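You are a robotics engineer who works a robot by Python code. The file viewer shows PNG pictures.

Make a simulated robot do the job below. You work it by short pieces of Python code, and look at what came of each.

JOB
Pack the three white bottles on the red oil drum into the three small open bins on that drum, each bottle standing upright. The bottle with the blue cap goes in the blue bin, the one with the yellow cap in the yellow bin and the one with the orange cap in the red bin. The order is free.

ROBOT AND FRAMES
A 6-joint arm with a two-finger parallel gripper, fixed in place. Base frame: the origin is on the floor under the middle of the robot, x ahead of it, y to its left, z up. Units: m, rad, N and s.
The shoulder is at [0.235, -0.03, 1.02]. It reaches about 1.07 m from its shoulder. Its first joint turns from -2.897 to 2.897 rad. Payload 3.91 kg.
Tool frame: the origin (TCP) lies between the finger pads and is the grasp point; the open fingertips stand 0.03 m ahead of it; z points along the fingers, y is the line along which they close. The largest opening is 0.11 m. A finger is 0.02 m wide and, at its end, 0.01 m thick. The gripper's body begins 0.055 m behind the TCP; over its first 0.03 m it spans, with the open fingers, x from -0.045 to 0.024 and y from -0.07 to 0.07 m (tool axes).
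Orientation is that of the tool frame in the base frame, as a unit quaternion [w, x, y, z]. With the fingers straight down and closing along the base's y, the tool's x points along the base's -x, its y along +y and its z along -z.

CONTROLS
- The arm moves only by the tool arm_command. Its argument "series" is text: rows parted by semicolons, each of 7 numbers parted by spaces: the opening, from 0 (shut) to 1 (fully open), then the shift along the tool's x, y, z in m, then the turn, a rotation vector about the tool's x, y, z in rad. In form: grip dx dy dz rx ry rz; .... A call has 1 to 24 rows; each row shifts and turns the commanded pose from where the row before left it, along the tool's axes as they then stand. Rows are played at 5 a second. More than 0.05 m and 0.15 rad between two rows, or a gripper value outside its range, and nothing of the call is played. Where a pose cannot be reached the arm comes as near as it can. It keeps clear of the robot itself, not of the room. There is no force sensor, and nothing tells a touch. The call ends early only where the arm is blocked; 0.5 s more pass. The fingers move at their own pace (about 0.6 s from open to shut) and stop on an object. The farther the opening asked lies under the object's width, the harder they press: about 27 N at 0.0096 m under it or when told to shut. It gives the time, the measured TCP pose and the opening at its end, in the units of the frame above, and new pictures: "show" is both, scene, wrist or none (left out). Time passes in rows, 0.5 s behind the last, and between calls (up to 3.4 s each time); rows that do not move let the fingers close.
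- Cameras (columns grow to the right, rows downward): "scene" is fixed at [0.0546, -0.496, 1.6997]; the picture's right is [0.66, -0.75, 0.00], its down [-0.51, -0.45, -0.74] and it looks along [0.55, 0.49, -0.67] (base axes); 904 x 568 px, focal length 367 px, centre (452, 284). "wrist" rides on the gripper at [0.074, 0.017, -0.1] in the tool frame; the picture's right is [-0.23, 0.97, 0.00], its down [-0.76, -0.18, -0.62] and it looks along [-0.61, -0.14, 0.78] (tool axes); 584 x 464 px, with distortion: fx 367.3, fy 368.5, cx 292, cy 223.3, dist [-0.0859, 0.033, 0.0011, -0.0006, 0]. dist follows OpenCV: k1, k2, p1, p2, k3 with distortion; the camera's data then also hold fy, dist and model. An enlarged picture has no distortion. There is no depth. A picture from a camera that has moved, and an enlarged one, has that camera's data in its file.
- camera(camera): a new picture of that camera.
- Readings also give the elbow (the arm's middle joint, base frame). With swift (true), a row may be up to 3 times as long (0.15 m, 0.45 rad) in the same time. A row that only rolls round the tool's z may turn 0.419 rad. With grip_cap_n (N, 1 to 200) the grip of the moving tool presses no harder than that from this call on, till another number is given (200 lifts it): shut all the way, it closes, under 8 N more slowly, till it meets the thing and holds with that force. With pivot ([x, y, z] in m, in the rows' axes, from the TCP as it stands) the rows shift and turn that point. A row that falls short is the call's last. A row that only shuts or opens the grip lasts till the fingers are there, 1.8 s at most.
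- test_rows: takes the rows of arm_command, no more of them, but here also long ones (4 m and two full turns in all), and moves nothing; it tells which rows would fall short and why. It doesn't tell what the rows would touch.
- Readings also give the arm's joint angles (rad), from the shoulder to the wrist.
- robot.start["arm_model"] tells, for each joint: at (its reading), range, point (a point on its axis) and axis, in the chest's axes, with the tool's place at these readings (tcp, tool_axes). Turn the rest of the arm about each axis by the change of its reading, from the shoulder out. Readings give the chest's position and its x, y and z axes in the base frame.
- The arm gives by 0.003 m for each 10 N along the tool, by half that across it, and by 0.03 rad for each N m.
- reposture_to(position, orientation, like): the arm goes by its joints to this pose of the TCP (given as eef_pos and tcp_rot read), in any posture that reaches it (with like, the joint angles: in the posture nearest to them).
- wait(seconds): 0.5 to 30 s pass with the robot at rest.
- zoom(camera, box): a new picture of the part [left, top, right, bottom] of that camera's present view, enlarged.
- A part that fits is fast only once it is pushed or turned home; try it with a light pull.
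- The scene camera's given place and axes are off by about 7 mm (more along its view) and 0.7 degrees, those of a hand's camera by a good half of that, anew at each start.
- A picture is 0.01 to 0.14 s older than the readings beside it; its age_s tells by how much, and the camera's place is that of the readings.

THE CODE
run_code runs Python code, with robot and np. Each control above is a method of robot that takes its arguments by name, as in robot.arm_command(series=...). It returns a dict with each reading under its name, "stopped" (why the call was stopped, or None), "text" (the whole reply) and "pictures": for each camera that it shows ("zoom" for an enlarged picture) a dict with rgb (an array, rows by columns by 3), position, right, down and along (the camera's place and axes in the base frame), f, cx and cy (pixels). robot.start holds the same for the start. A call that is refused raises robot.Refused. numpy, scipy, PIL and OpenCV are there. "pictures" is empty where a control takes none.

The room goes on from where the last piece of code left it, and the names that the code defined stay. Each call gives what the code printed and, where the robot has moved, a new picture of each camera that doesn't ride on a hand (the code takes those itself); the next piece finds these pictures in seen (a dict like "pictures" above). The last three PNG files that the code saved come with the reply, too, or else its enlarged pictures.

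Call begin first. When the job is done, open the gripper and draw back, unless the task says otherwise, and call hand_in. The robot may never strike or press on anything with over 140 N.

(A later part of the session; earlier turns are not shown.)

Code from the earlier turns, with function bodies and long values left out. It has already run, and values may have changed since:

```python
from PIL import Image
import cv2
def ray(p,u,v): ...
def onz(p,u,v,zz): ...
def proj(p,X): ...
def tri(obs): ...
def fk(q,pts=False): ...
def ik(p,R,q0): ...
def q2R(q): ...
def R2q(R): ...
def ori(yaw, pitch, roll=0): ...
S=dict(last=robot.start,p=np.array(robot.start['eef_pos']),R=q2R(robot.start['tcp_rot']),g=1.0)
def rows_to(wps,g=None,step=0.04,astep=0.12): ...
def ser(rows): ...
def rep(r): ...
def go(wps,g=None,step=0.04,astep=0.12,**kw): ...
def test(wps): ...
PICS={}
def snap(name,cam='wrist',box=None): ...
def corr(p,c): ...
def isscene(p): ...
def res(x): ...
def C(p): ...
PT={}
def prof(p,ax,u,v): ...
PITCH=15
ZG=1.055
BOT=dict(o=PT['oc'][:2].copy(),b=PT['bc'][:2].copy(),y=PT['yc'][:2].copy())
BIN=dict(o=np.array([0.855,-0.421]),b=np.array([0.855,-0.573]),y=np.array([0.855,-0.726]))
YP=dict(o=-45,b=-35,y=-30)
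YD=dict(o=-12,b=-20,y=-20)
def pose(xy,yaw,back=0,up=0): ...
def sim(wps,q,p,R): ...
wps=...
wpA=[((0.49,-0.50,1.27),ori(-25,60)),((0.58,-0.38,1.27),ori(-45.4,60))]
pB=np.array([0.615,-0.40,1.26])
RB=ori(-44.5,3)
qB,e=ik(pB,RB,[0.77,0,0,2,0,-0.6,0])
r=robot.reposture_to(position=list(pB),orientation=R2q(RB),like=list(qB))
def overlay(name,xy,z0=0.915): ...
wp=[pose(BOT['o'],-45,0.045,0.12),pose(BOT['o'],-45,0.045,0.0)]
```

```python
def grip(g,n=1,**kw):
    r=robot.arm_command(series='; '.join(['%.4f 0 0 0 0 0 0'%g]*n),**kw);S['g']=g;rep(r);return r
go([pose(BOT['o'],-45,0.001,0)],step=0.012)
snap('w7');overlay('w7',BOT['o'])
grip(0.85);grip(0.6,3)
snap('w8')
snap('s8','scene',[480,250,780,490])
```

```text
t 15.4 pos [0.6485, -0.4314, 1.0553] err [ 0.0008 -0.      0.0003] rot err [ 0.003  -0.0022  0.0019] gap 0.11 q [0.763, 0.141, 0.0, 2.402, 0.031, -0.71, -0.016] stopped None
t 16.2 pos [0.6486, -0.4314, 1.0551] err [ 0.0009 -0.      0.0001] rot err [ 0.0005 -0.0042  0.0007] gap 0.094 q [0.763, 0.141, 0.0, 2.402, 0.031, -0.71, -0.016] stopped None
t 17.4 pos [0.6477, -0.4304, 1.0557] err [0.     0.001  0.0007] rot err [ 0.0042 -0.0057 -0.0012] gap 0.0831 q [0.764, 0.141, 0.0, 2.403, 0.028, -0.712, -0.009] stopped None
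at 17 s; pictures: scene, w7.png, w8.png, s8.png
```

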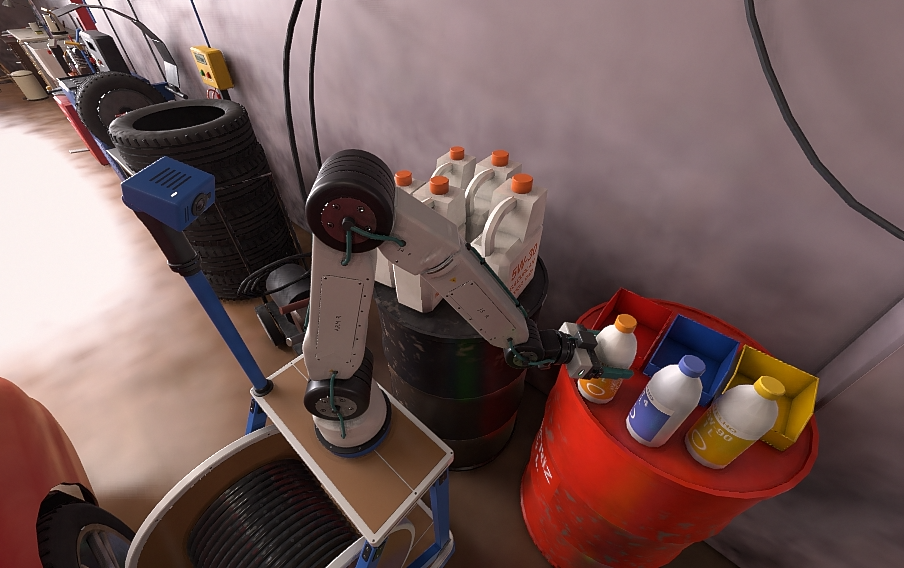

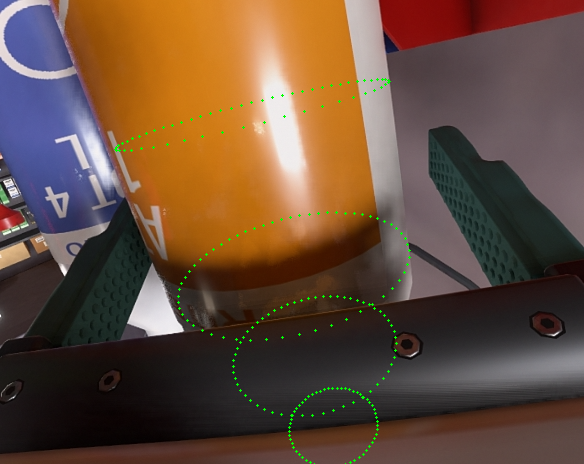

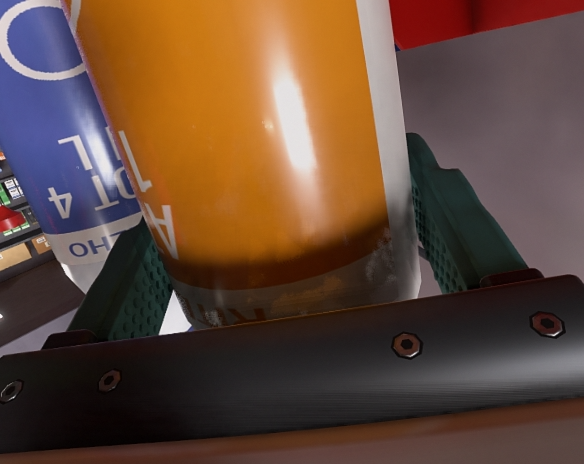

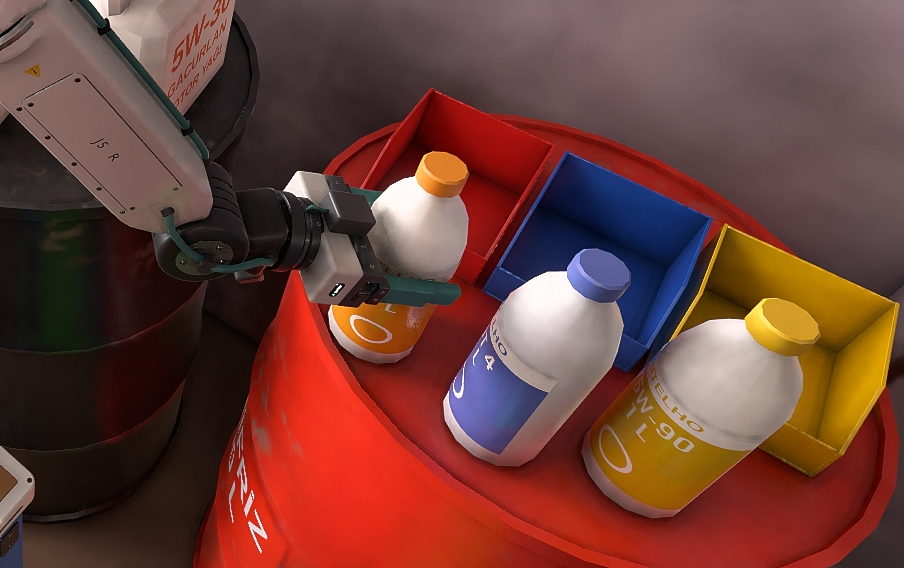

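```python
go([pose(BOT['o'],-45,0.001,0.03)],step=0.008)
go([pose(BOT['o'],-45,0.001,0.115)],step=0.018)
snap('w9')
snap('s9','scene',[480,250,780,490])
```

```text
t 18.7 pos [0.6483, -0.4312, 1.0843] err [ 0.0006  0.0002 -0.0007] rot err [0.0058 0.0014 0.0001] gap 0.0831 q [0.764, 0.075, 0.0, 2.382, 0.031, -0.623, -0.017] stopped None
t 20.2 pos [0.6472, -0.431, 1.169] err [-0.0005  0.0004 -0.001 ] rot err [ 0.0008 -0.0043  0.0032] gap 0.0831 q [0.766, -0.072, 0.0, 2.299, 0.045, -0.396, -0.035] stopped None
at 20 s; pictures: scene, w9.png, s9.png
```

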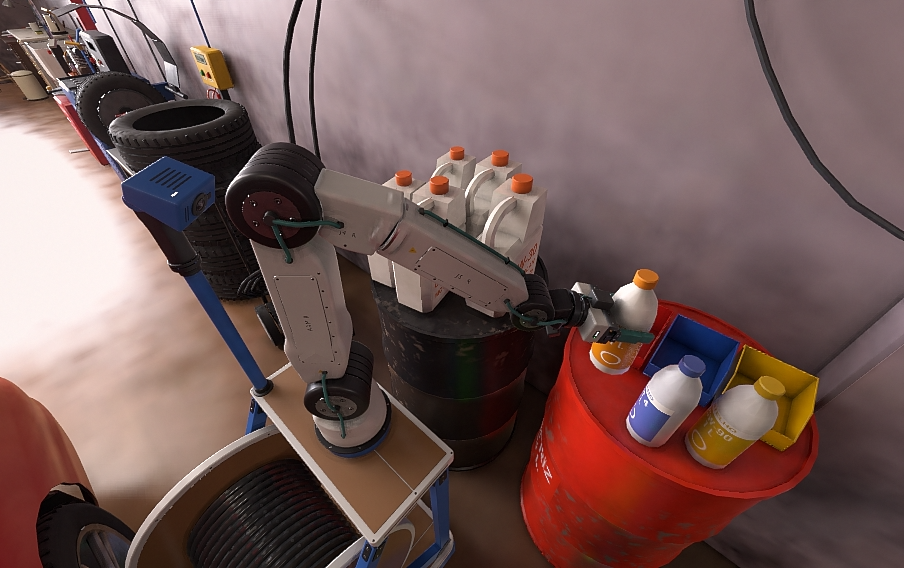

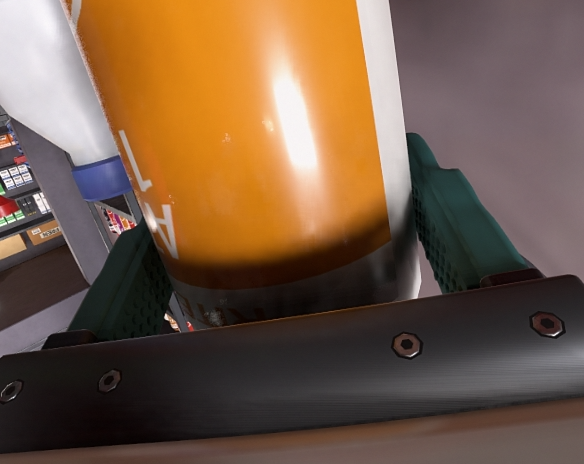

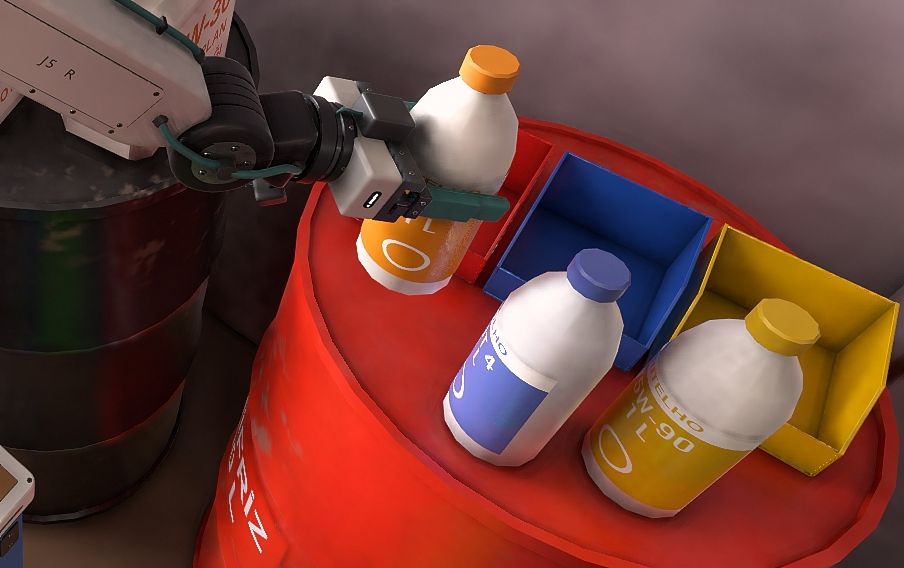

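```python
wp=[pose(BIN['o'],-12,0.001,0.115),pose(BIN['o'],-12,0.001,0.04)]
test(wp)
go(wp[:1],step=0.018,astep=0.05)
snap('s10','scene',[560,230,800,420])
go(wp[1:],step=0.015)
snap('w11')
snap('s11','scene',[560,230,800,420])
```

```text
7 every row is in reach
t 22.9 pos [0.8501, -0.4202, 1.1694] err [-0.001  -0.     -0.0006] rot err [ 0.0009 -0.0022  0.0006] gap 0.0831 q [0.691, 0.291, 0.0, 1.852, -1.063, -0.538, 0.864] stopped None
t 25.1 pos [0.8509, -0.42, 1.0941] err [-0.0002  0.0002 -0.0009] rot err [ 0.0017 -0.0023 -0.0038] gap 0.0828 q [0.689, 0.382, 0.0, 1.92, -0.86, -0.627, 0.625] stopped None
at 25 s; pictures: scene, s10.png, w11.png, s11.png
```

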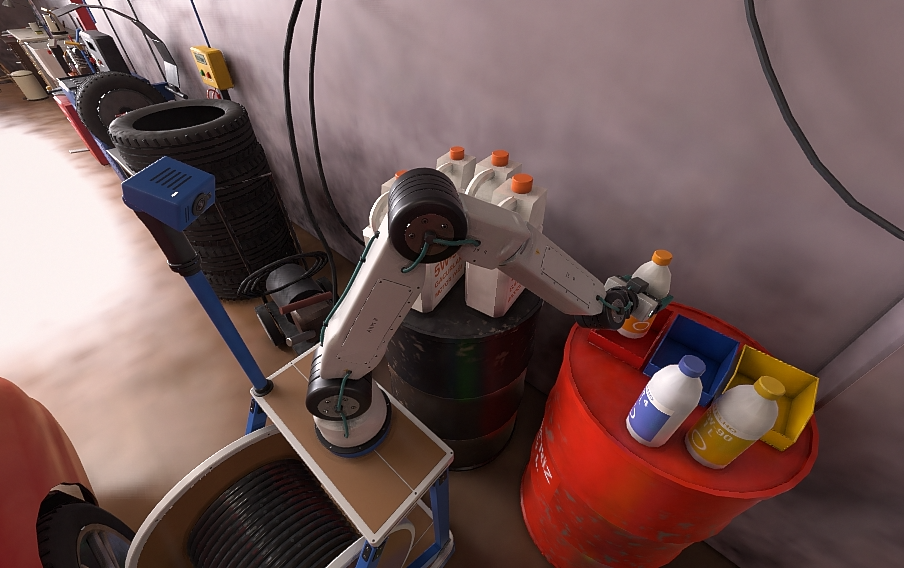

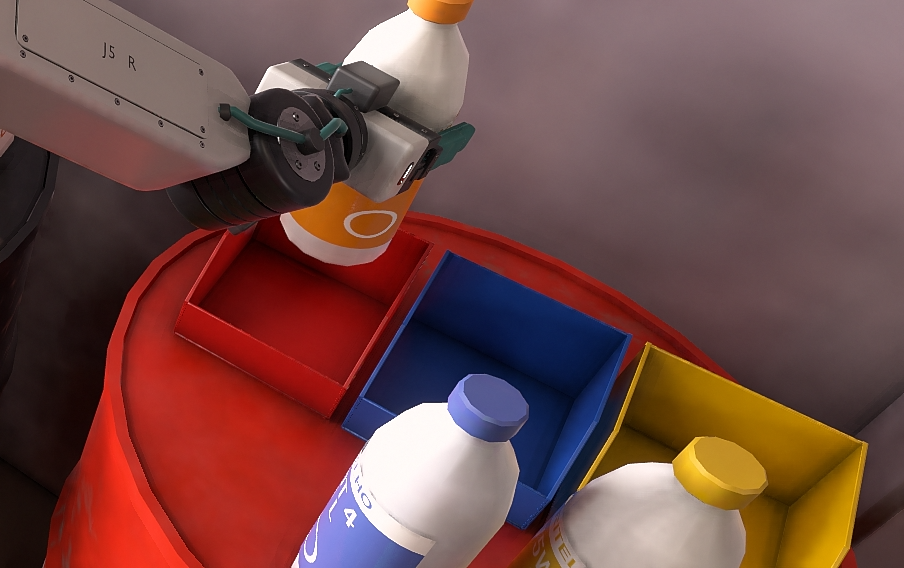

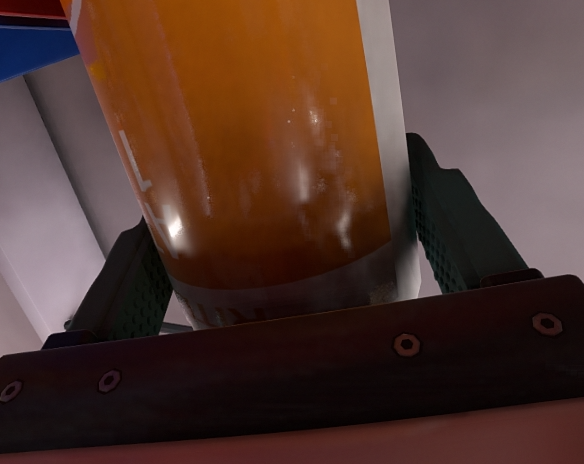

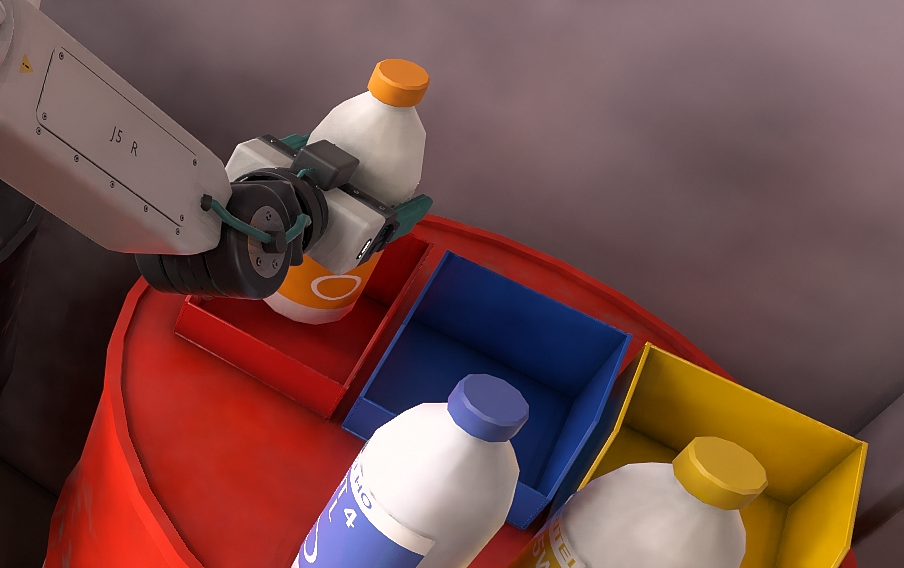

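```python
go([pose(BIN['o'],-12,0.001,0.010)],step=0.008)
a=snap('w12')
for up in (0.006,0.003,0.001):
    go([pose(BIN['o'],-12,0.001,up)],step=0.002)
    b=snap('w13')
    g1=cv2.cvtColor(a['rgb'],cv2.COLOR_RGB2GRAY)[120:310,120:400].astype(np.float32);g2=cv2.cvtColor(b['rgb'],cv2.COLOR_RGB2GRAY)[120:310,120:400].astype(np.float32)
    print(up,cv2.phaseCorrelate(g1,g2))
snap('s13','scene',[560,230,800,420])
```

```text
t 26.2 pos [0.8499, -0.4198, 1.0628] err [-0.0012  0.0004 -0.0022] rot err [ 0.0021 -0.0024 -0.001 ] gap 0.0828 q [0.689, 0.426, 0.0, 1.939, -0.799, -0.67, 0.548] stopped None
t 27.3 pos [0.8517, -0.4196, 1.0603] err [ 0.0006  0.0006 -0.0007] rot err [ 0.0021 -0.0024 -0.001 ] gap 0.0828 q [0.688, 0.433, 0.0, 1.937, -0.794, -0.672, 0.541] stopped None
0.006 ((0.02333410557281468, -0.003683132669607403), 0.9419449497428205)
t 27.8 pos [0.8515, -0.4198, 1.0582] err [0.0004 0.0004 0.0002] rot err [ 0.0017 -0.0023 -0.0038] gap 0.0834 q [0.689, 0.436, 0.0, 1.937, -0.791, -0.675, 0.539] stopped None
0.003 ((-0.0023228214924415624, -0.04988816786490702), 0.9176997818328716)
t 28.6 pos [0.8514, -0.4199, 1.058] err [0.0003 0.0003 0.002 ] rot err [ 0.0028 -0.0069 -0.0025] gap 0.0829 q [0.689, 0.438, 0.0, 1.937, -0.789, -0.679, 0.538] stopped None
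0.001 ((-0.09977033849139616, -0.004591042585275318), 0.906206859620633)
at 29 s; pictures: scene, w12.png, w13.png, s13.png
```

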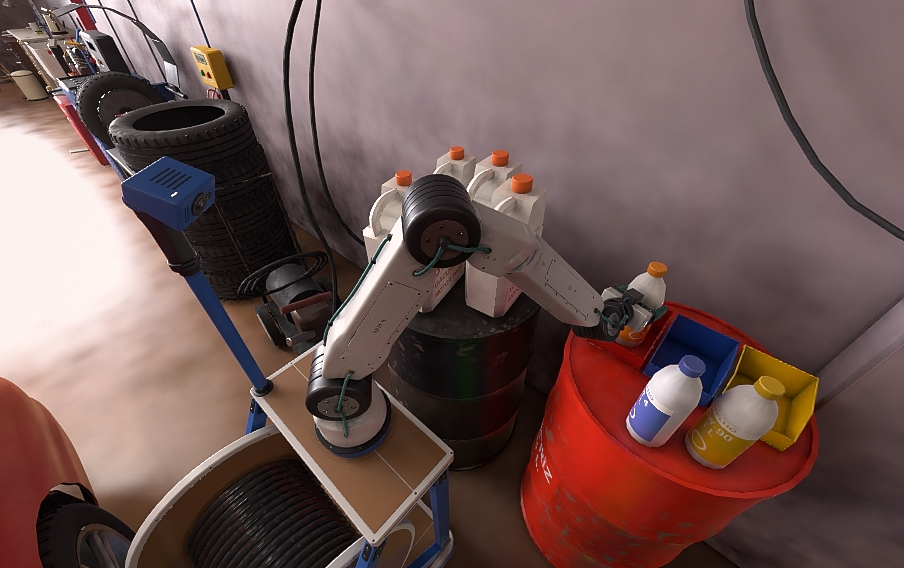

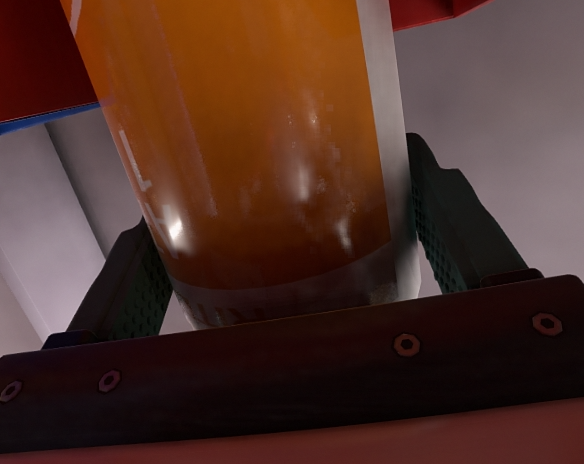

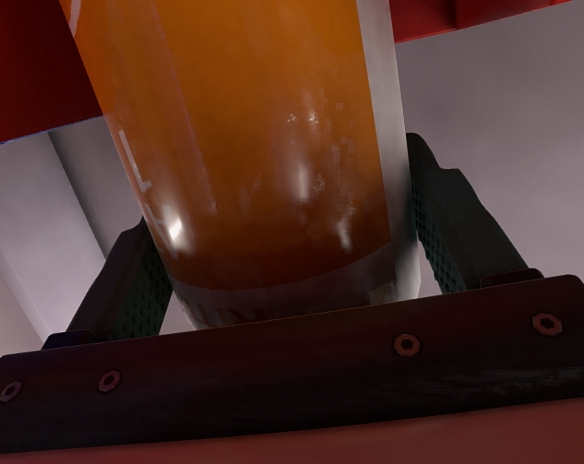

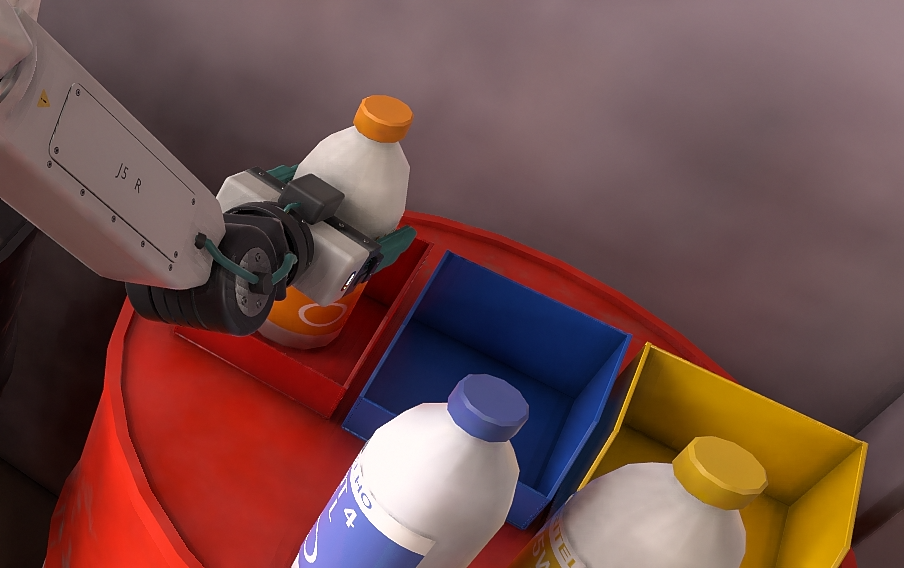

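```python
go([pose(BIN['o'],-12,0.001,0.0025)],step=0.002)
grip(0.82);grip(1.0,2)
go([pose(BIN['o'],-12,0.09,0.015)],step=0.015)
snap('w14');overlay('w14',BIN['o'],0.918)
go([pose(BIN['o'],-12,0.12,0.19)],step=0.03)
snap('s14','scene',[560,230,800,420])
```

```text
t 28.9 pos [0.8513, -0.4197, 1.0581] err [0.0002 0.0005 0.0006] rot err [ 0.0015 -0.0039 -0.0037] gap 0.0829 q [0.689, 0.438, 0.0, 1.939, -0.787, -0.679, 0.536] stopped None
t 29.9 pos [0.8509, -0.4187, 1.0561] err [-0.0002  0.0015 -0.0014] rot err [-0.0048  0.0012 -0.0015] gap 0.0901 q [0.688, 0.436, 0.0, 1.941, -0.785, -0.674, 0.527] stopped None
t 30.9 pos [0.851, -0.419, 1.0559] err [-0.0001  0.0012 -0.0016] rot err [-0.0048  0.0012 -0.0015] gap 0.1098 q [0.688, 0.436, 0.0, 1.941, -0.785, -0.674, 0.527] stopped None
t 32.7 pos [0.7624, -0.401, 1.07] err [-0.0016  0.0007  0.    ] rot err [-0.0048  0.0012 -0.0015] gap 0.1098 q [0.777, 0.278, 0.0, 2.155, -0.852, -0.756, 0.527] stopped None
t 35.0 pos [0.7337, -0.3954, 1.2438] err [-0.001   0.     -0.0012] rot err [-0.0048  0.0012 -0.0015] gap 0.1098 q [0.813, 0.0, 0.0, 2.028, -1.354, -0.593, 1.133] stopped None
at 35 s; pictures: scene, w14.png, s14.png
```

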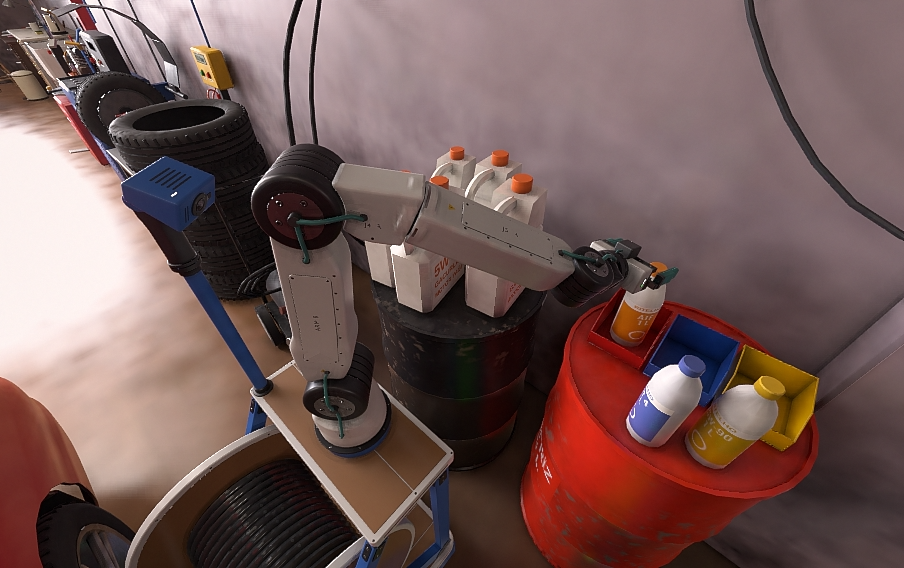

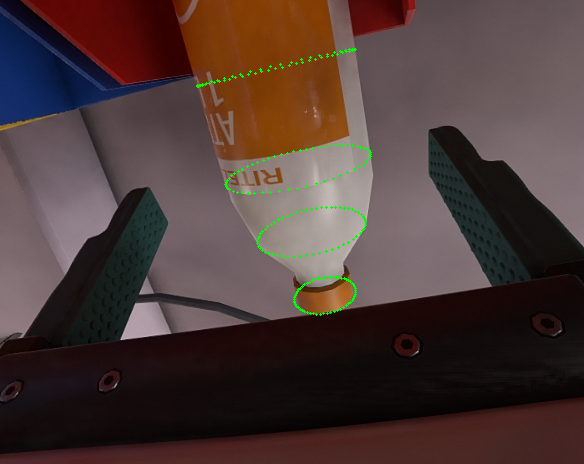

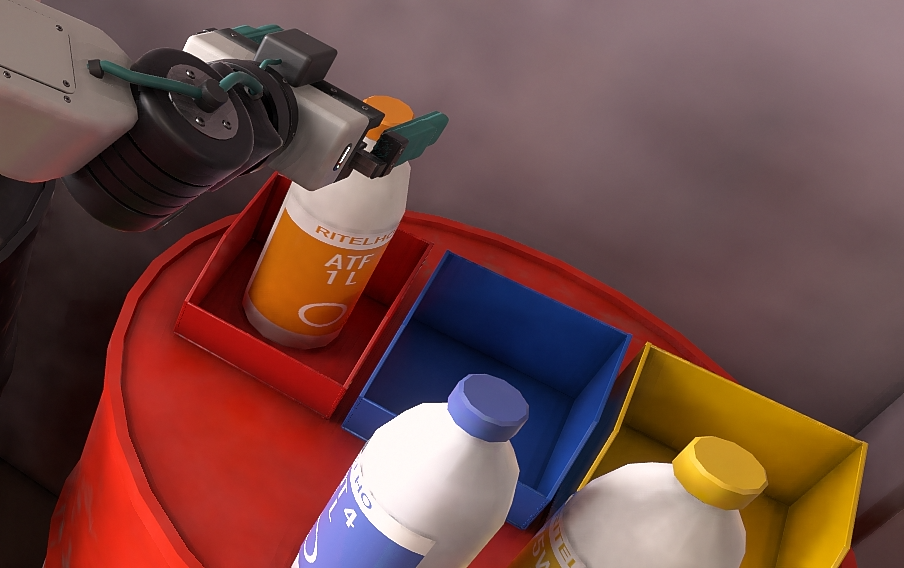

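```python
wp=[pose(BOT['b'],-35,0.06,0.19),pose(BOT['b'],-35,0.055,0.0)]
test(wp)
go(wp,step=0.028)
snap('w15');overlay('w15',BOT['b'])
snap('s15','scene',[520,260,820,500])
```

```text
9 every row is in reach
t 38.4 pos [0.584, -0.5281, 1.0528] err [ 0.0007 -0.0004 -0.0022] rot err [-0.0028  0.0023  0.0012] gap 0.1098 q [1.117, 0.234, 0.0, 2.272, -0.728, -0.782, 0.417] stopped None
at 38 s; pictures: scene, w15.png, s15.png
```

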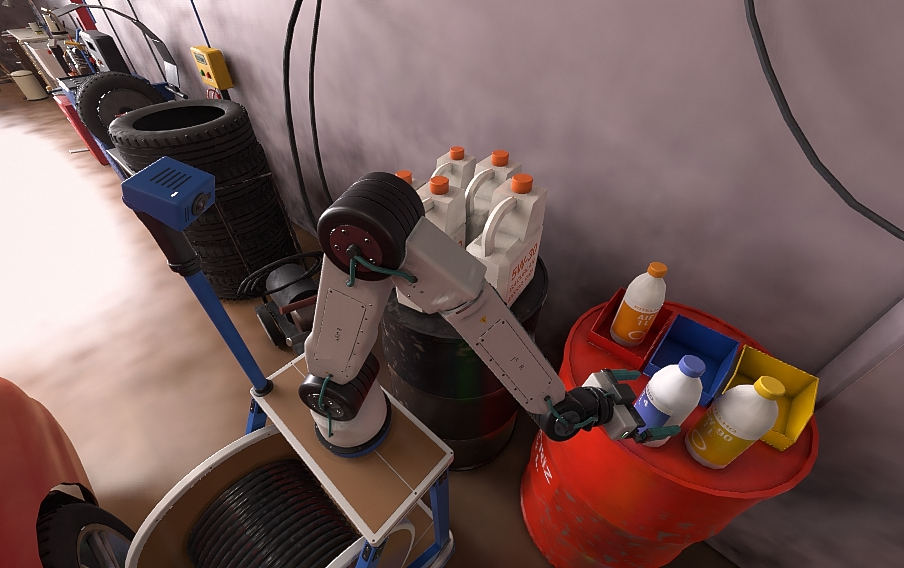

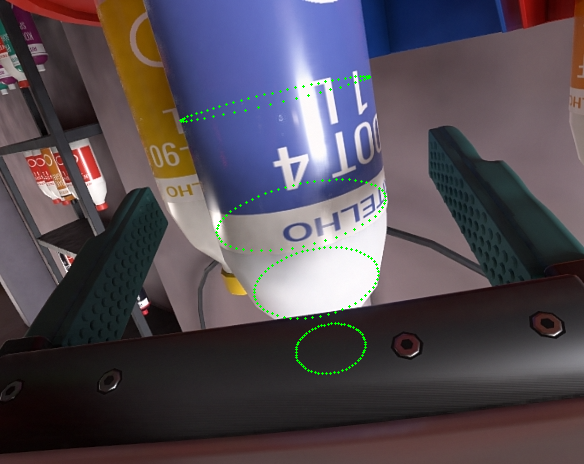

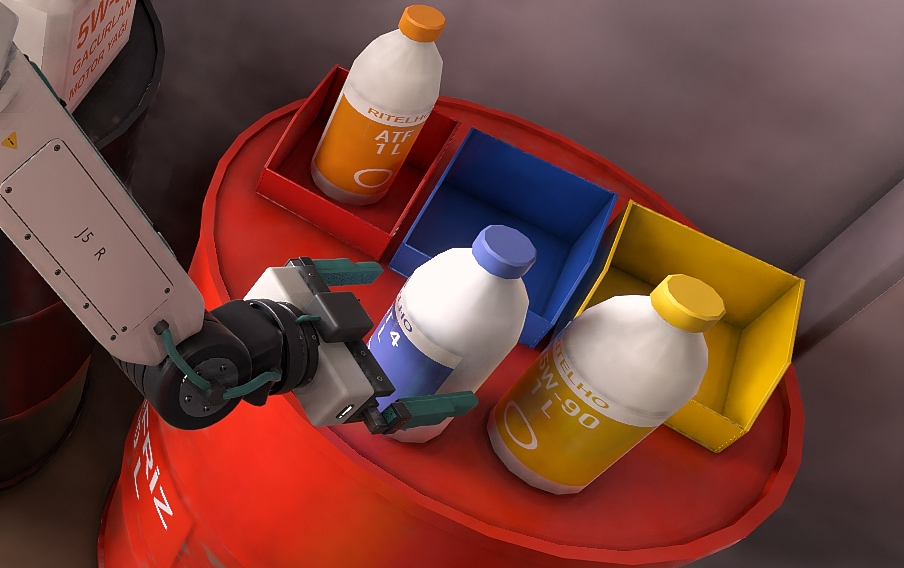

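```python
BOT['b']=BOT['b']-0.002*ori(-35,15)[:2,1]
go([pose(BOT['b'],-35,0.001,0)],step=0.012)
grip(0.85);r=grip(0.6,3)
snap('w16')
assert 0.078<r['finger_gap']<0.088
go([pose(BOT['b'],-35,0.001,0.03)],step=0.008)
go([pose(BOT['b'],-35,0.001,0.125)],step=0.018)
snap('w17')
snap('s17','scene',[520,260,820,500])
```

```text
t 39.8 pos [0.6262, -0.5611, 1.0558] err [-0.0002 -0.0008  0.0008] rot err [-0.0016  0.0049  0.004 ] gap 0.1098 q [1.068, 0.316, 0.0, 2.143, -0.7, -0.724, 0.431] stopped None
t 40.6 pos [0.6262, -0.5611, 1.0555] err [-0.0002 -0.0008  0.0005] rot err [0.0004 0.0072 0.0026] gap 0.0943 q [1.068, 0.316, 0.0, 2.143, -0.7, -0.724, 0.431] stopped None
t 41.8 pos [0.6265, -0.561, 1.0556] err [ 0.0001 -0.0007  0.0006] rot err [-0.0016  0.0049  0.004 ] gap 0.0835 q [1.066, 0.316, 0.0, 2.143, -0.702, -0.723, 0.433] stopped None
t 42.9 pos [0.627, -0.5614, 1.0855] err [ 0.0006 -0.0011  0.0005] rot err [-0.0005  0.0045  0.0025] gap 0.0862 q [1.07, 0.262, 0.0, 2.128, -0.757, -0.672, 0.504] stopped None
t 44.5 pos [0.6239, -0.5602, 1.1798] err [-0.0025  0.0001 -0.0002] rot err [-0.0028  0.0023  0.0012] gap 0.0835 q [1.073, 0.129, 0.0, 2.039, -1.009, -0.534, 0.806] stopped None
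at 45 s; pictures: scene, w16.png, w17.png, s17.png
```

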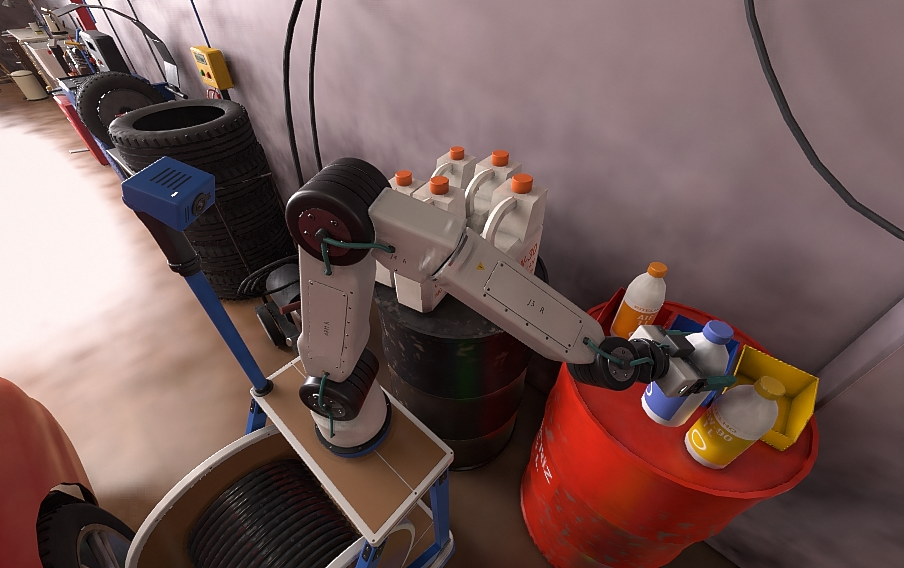

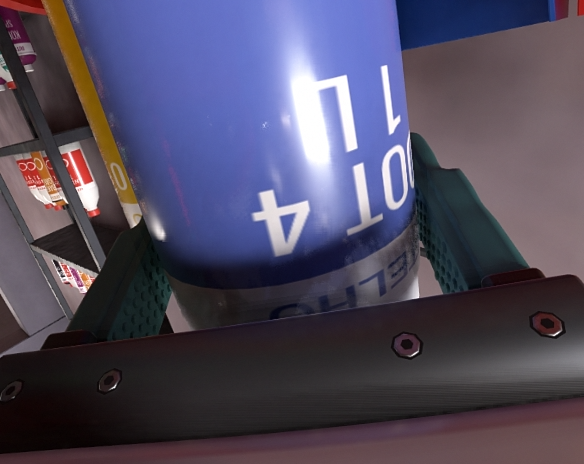

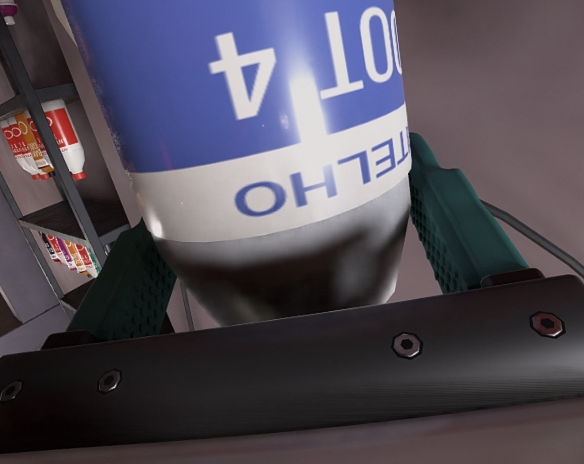

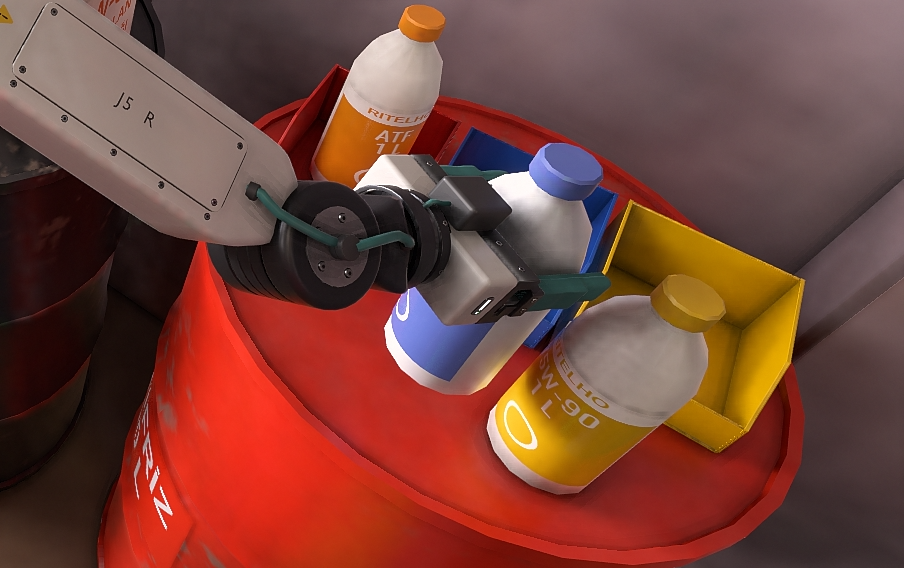

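```python
def cyl(p,u,v,xy,r=0.0425):
    o,d=ray(C(p),u,v);e=o[:2]-xy;a=d[:2]@d[:2];b=2*e@d[:2];c=e@e-r*r
    t=(-b-np.sqrt(b*b-4*a*c))/(2*a);return o+t*d
for a,b in [((270,191),(222,35)),((278,254),(247,118)),((349,232),(323,80))]:
    A=cyl(PICS['w16'],*a,BOT['b']);B=cyl(PICS['w17'],*b,BOT['b']);print(A,B,B-A,'slip',(1.1798-1.0556)-(B-A)[2])
snap('w18')
print(robot.wait(seconds=0.5)['text'])
snap('w19')
```

```text
[ 0.5985 -0.5338  1.0297] [ 0.5959 -0.5369  1.1233] [-0.0025 -0.003   0.0936] slip 0.030597342725214194
[ 0.5973 -0.5351  1.045 ] [ 0.5964 -0.5363  1.1397] [-0.0009 -0.0011  0.0948] slip 0.029431008709520645
[ 0.6115 -0.5242  1.045 ] [ 0.6098 -0.5251  1.1359] [-0.0017 -0.0009  0.0909] slip 0.03329261538440642
time: 45.0
eef_pos: [0.6239, -0.5602, 1.1797]
tcp_rot: [0.58, 0.237, 0.757, -0.184]
finger_gap: 0.0835
joint angles: [1.073, 0.129, 0.0, 2.039, -1.007, -0.536, 0.805]
elbow: [0.2811, -0.1171, 1.4404]
chest position: [0.2352, 0.0008, 1.0202]
chest axes: [[1.0, 0.0, -0.0003], [0.0, 1.0, 0.0003], [0.0003, -0.0003, 1.0]]
at 45 s; pictures: scene, w18.png, w19.png
```

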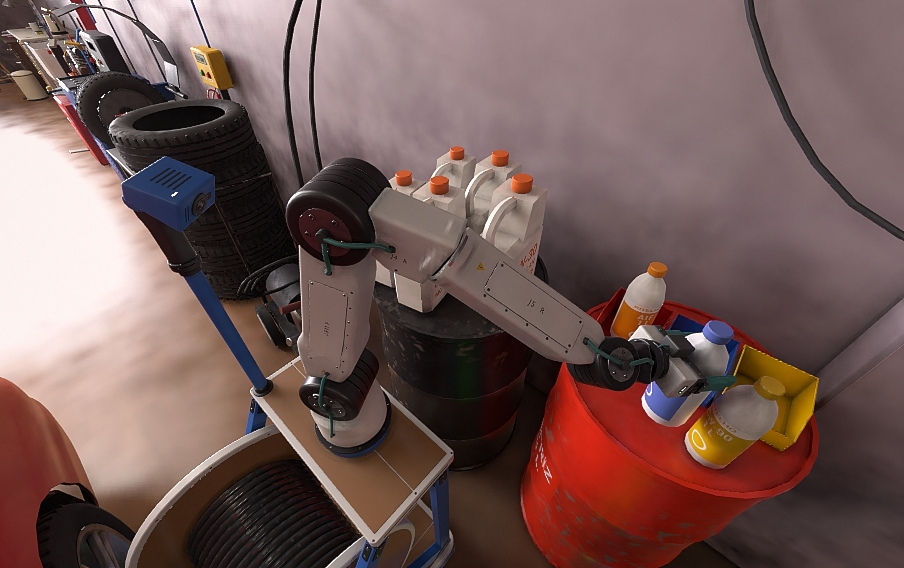

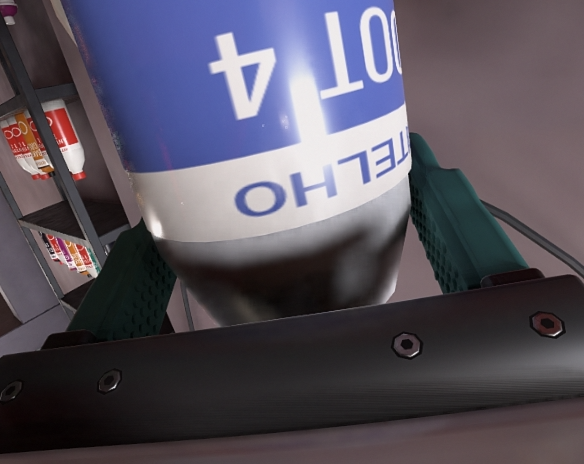

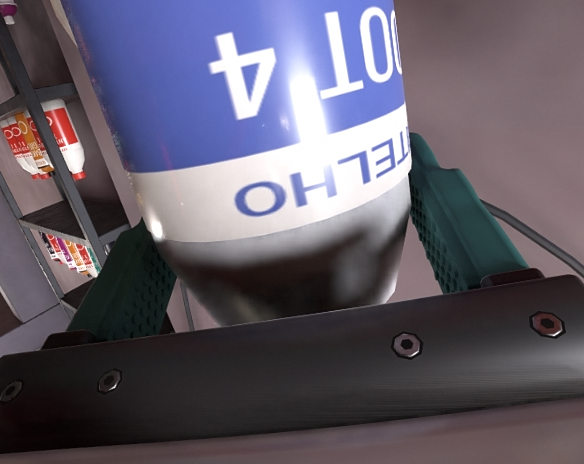

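```python
go([pose(BOT['b'],-35,0.001,0.04)],step=0.015)
for up in (0.034,0.031,0.029):
    go([pose(BOT['b'],-35,0.001,up)],step=0.002)
snap('w20')
snap('s20','scene',[520,260,820,500])
```

```text
t 47.3 pos [0.6258, -0.5613, 1.0978] err [-0.0006 -0.001   0.0028] rot err [-0.0028  0.0023  0.0012] gap 0.0835 q [1.07, 0.243, 0.0, 2.121, -0.778, -0.656, 0.532] stopped None
t 48.1 pos [0.6254, -0.56, 1.0898] err [-0.001   0.0003  0.0008] rot err [-0.0028  0.0023  0.0012] gap 0.0835 q [1.07, 0.255, 0.0, 2.126, -0.764, -0.668, 0.513] stopped None
t 48.8 pos [0.625, -0.5597, 1.0853] err [-0.0014  0.0006 -0.0007] rot err [-0.002   0.005   0.0013] gap 0.0835 q [1.07, 0.26, 0.0, 2.129, -0.756, -0.675, 0.503] stopped None
t 49.5 pos [0.6253, -0.56, 1.0852] err [-0.0011  0.0003  0.0012] rot err [-0.0053 -0.0015  0.003 ] gap 0.0835 q [1.07, 0.262, 0.0, 2.129, -0.752, -0.677, 0.501] stopped None
at 50 s; pictures: scene, w20.png, s20.png
```

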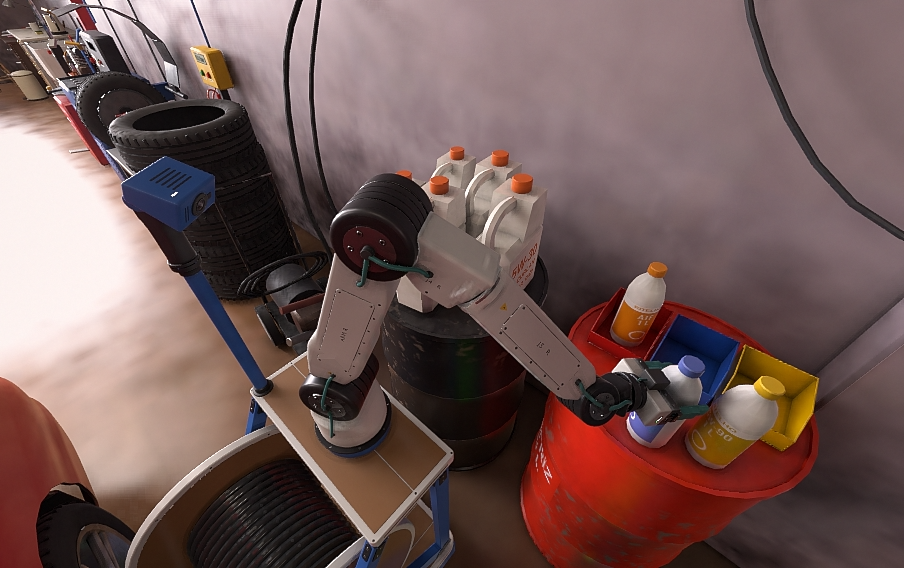

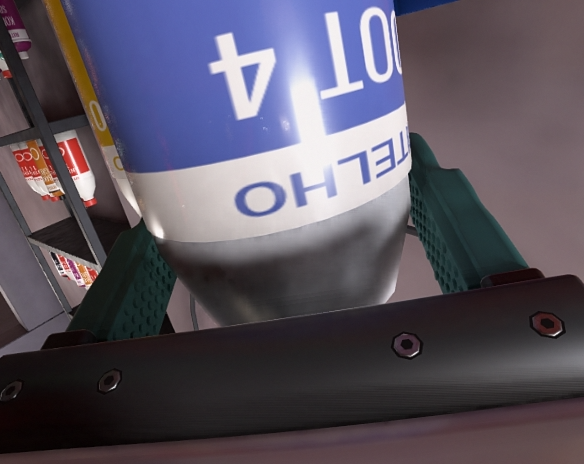

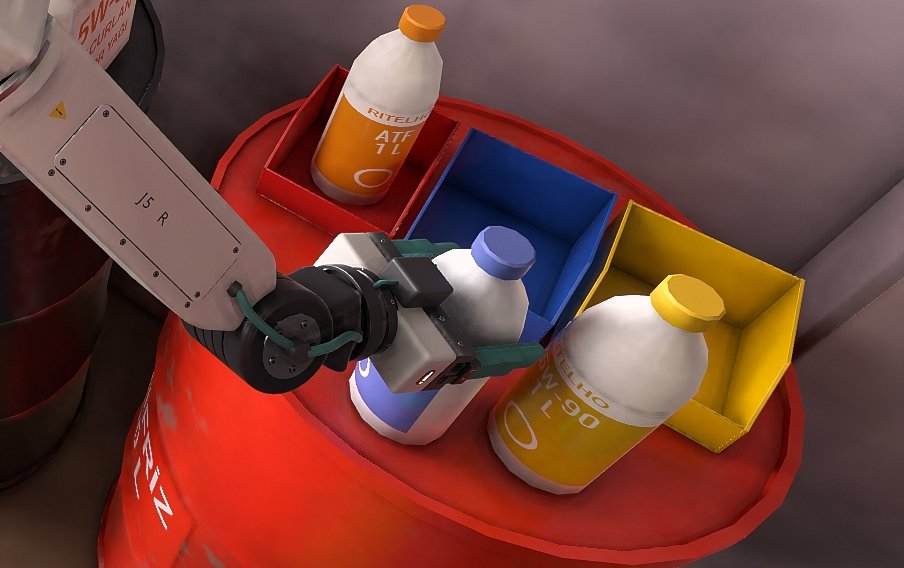

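```python
grip(0.85);grip(1.0,1)
go([pose(BOT['b'],-35,0.002,-0.002)],step=0.01)
grip(0.85);r=grip(0.0,4)
r=robot.wait(seconds=1.0);rep(r)
snap('w21')
go([pose(BOT['b'],-35,0.002,0.012)],step=0.004)
r=robot.wait(seconds=1.0);rep(r)
snap('w22')
snap('s22','scene',[520,260,820,500])
```

```text
t 50.9 pos [0.6261, -0.5608, 1.0836] err [-0.0003 -0.0005 -0.0004] rot err [-0.0033  0.0008  0.0016] gap 0.0938 q [1.068, 0.267, 0.0, 2.129, -0.749, -0.681, 0.496] stopped None
t 51.9 pos [0.6262, -0.5609, 1.0835] err [-0.0002 -0.0006 -0.0005] rot err [-0.0033  0.0008  0.0016] gap 0.1101 q [1.068, 0.267, 0.0, 2.129, -0.747, -0.681, 0.494] stopped None
t 53.0 pos [0.6255, -0.5593, 1.0518] err [-0.0001  0.0005 -0.0012] rot err [-0.0033  0.0008  0.0016] gap 0.1101 q [1.068, 0.318, 0.0, 2.149, -0.693, -0.735, 0.422] stopped None
t 53.8 pos [0.6256, -0.5593, 1.0519] err [-0.      0.0005 -0.0011] rot err [-0.0033  0.0008  0.0016] gap 0.0942 q [1.068, 0.319, 0.0, 2.149, -0.693, -0.735, 0.422] stopped None
t 55.2 pos [0.6261, -0.5613, 1.0529] err [ 0.0005 -0.0015 -0.0001] rot err [0.0017 0.0022 0.0025] gap 0.0838 q [1.07, 0.319, 0.0, 2.147, -0.696, -0.735, 0.428] stopped None
t 56.2 pos [0.626, -0.5612, 1.0529] err [ 0.0004 -0.0014 -0.0001] rot err [0.0017 0.0022 0.0025] gap 0.0838 q [1.07, 0.319, 0.0, 2.147, -0.696, -0.735, 0.428] stopped None
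t 57.5 pos [0.6259, -0.5606, 1.0654] err [ 0.0003 -0.0008 -0.0016] rot err [0.0034 0.0033 0.0006] gap 0.0837 q [1.07, 0.293, 0.0, 2.142, -0.719, -0.709, 0.459] stopped None
t 58.5 pos [0.626, -0.5607, 1.0654] err [ 0.0004 -0.0009 -0.0016] rot err [0.0037 0.0032 0.0033] gap 0.0837 q [1.07, 0.293, 0.0, 2.142, -0.719, -0.709, 0.459] stopped None
at 58 s; pictures: scene, w21.png, w22.png, s22.png
```

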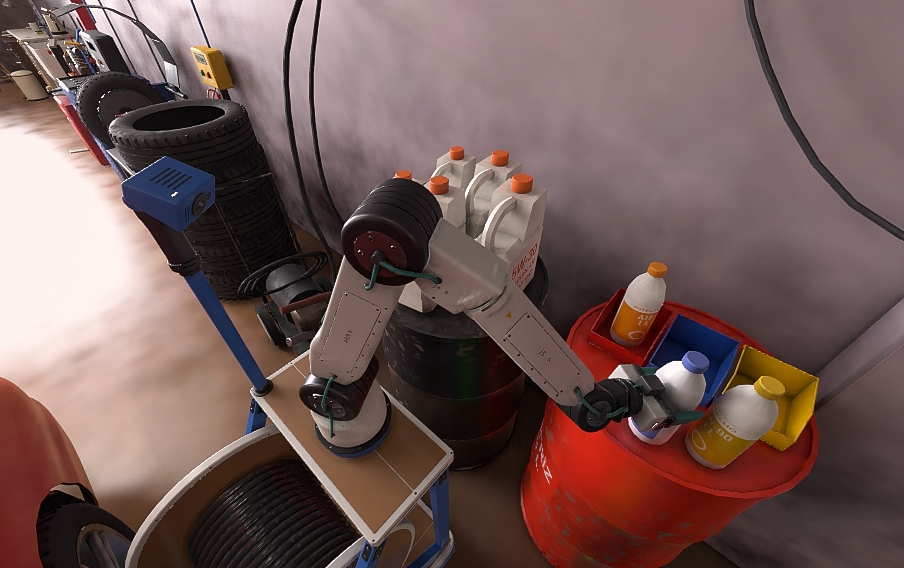

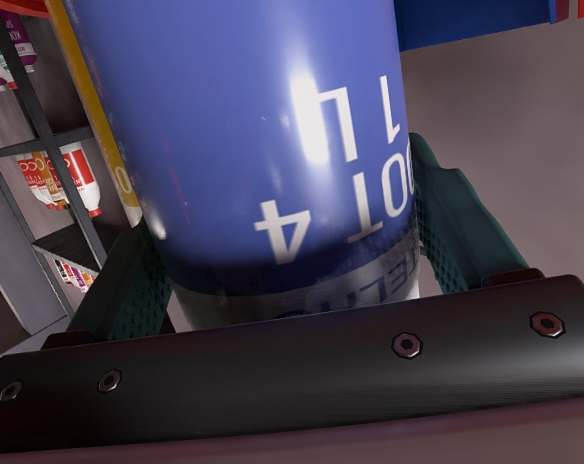

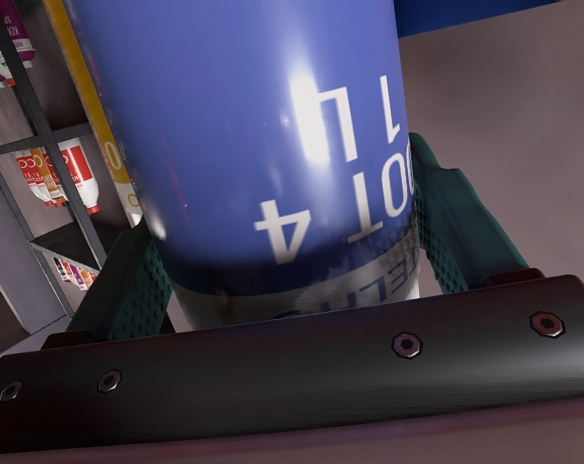

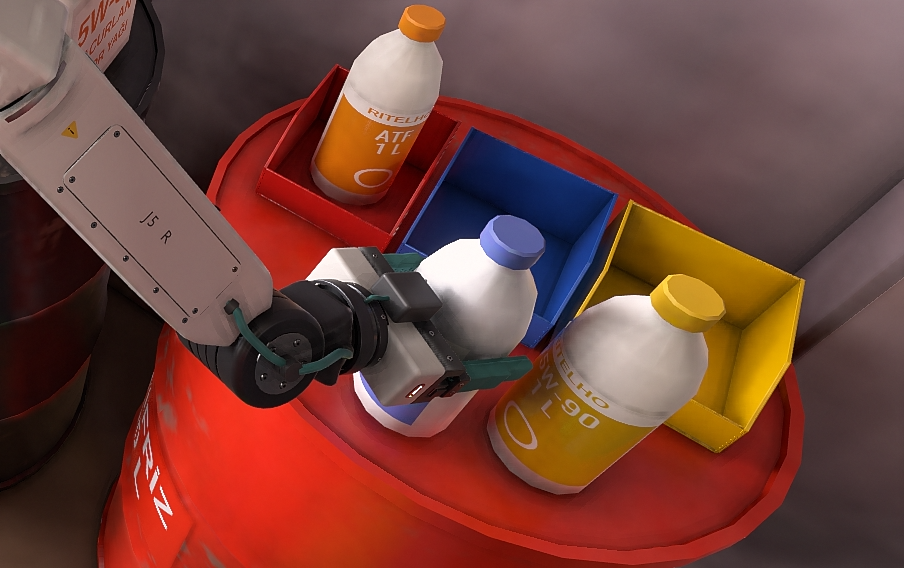

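```python
def slip(a,b):
    g1=cv2.cvtColor(a['rgb'],cv2.COLOR_RGB2GRAY)[100:300,170:400].astype(np.float32);g2=cv2.cvtColor(b['rgb'],cv2.COLOR_RGB2GRAY)[100:300,170:400].astype(np.float32)
    return cv2.phaseCorrelate(g1,g2)
go([pose((0.68,-0.535),-33,0.002,0.03),pose((0.70,-0.535),-32,0.002,0.11)],step=0.015,astep=0.05)
b=snap('w23');s_=slip(PICS['w22'],b);print(s_)
assert np.hypot(*s_[0])<5
go([pose(BIN['b'],-20,0.002,0.11),pose(BIN['b'],-20,0.002,0.04)],step=0.016,astep=0.05)
b=snap('w24');print(slip(PICS['w22'],b))
snap('s24','scene',[580,250,820,440])
```

```text
t 60.8 pos [0.6968, -0.5314, 1.1638] err [ 0.001   0.001  -0.0012] rot err [-0.0005  0.0026  0.0006] gap 0.0837 q [0.934, 0.185, 0.0, 2.007, -0.85, -0.49, 0.682] stopped None
((-0.014601490090612401, -0.02187358729118216), 0.8614119046529134)
t 64.3 pos [0.849, -0.5706, 1.0942] err [-0.0013  0.0007 -0.0008] rot err [-0.0043 -0.0004  0.0012] gap 0.0837 q [0.834, 0.559, 0.0, 1.63, -1.005, -0.564, 0.787] stopped None
((0.0013477959435448383, 0.01539757034177569), 0.6842234031359354)
at 64 s; pictures: scene, w23.png, w24.png, s24.png
```

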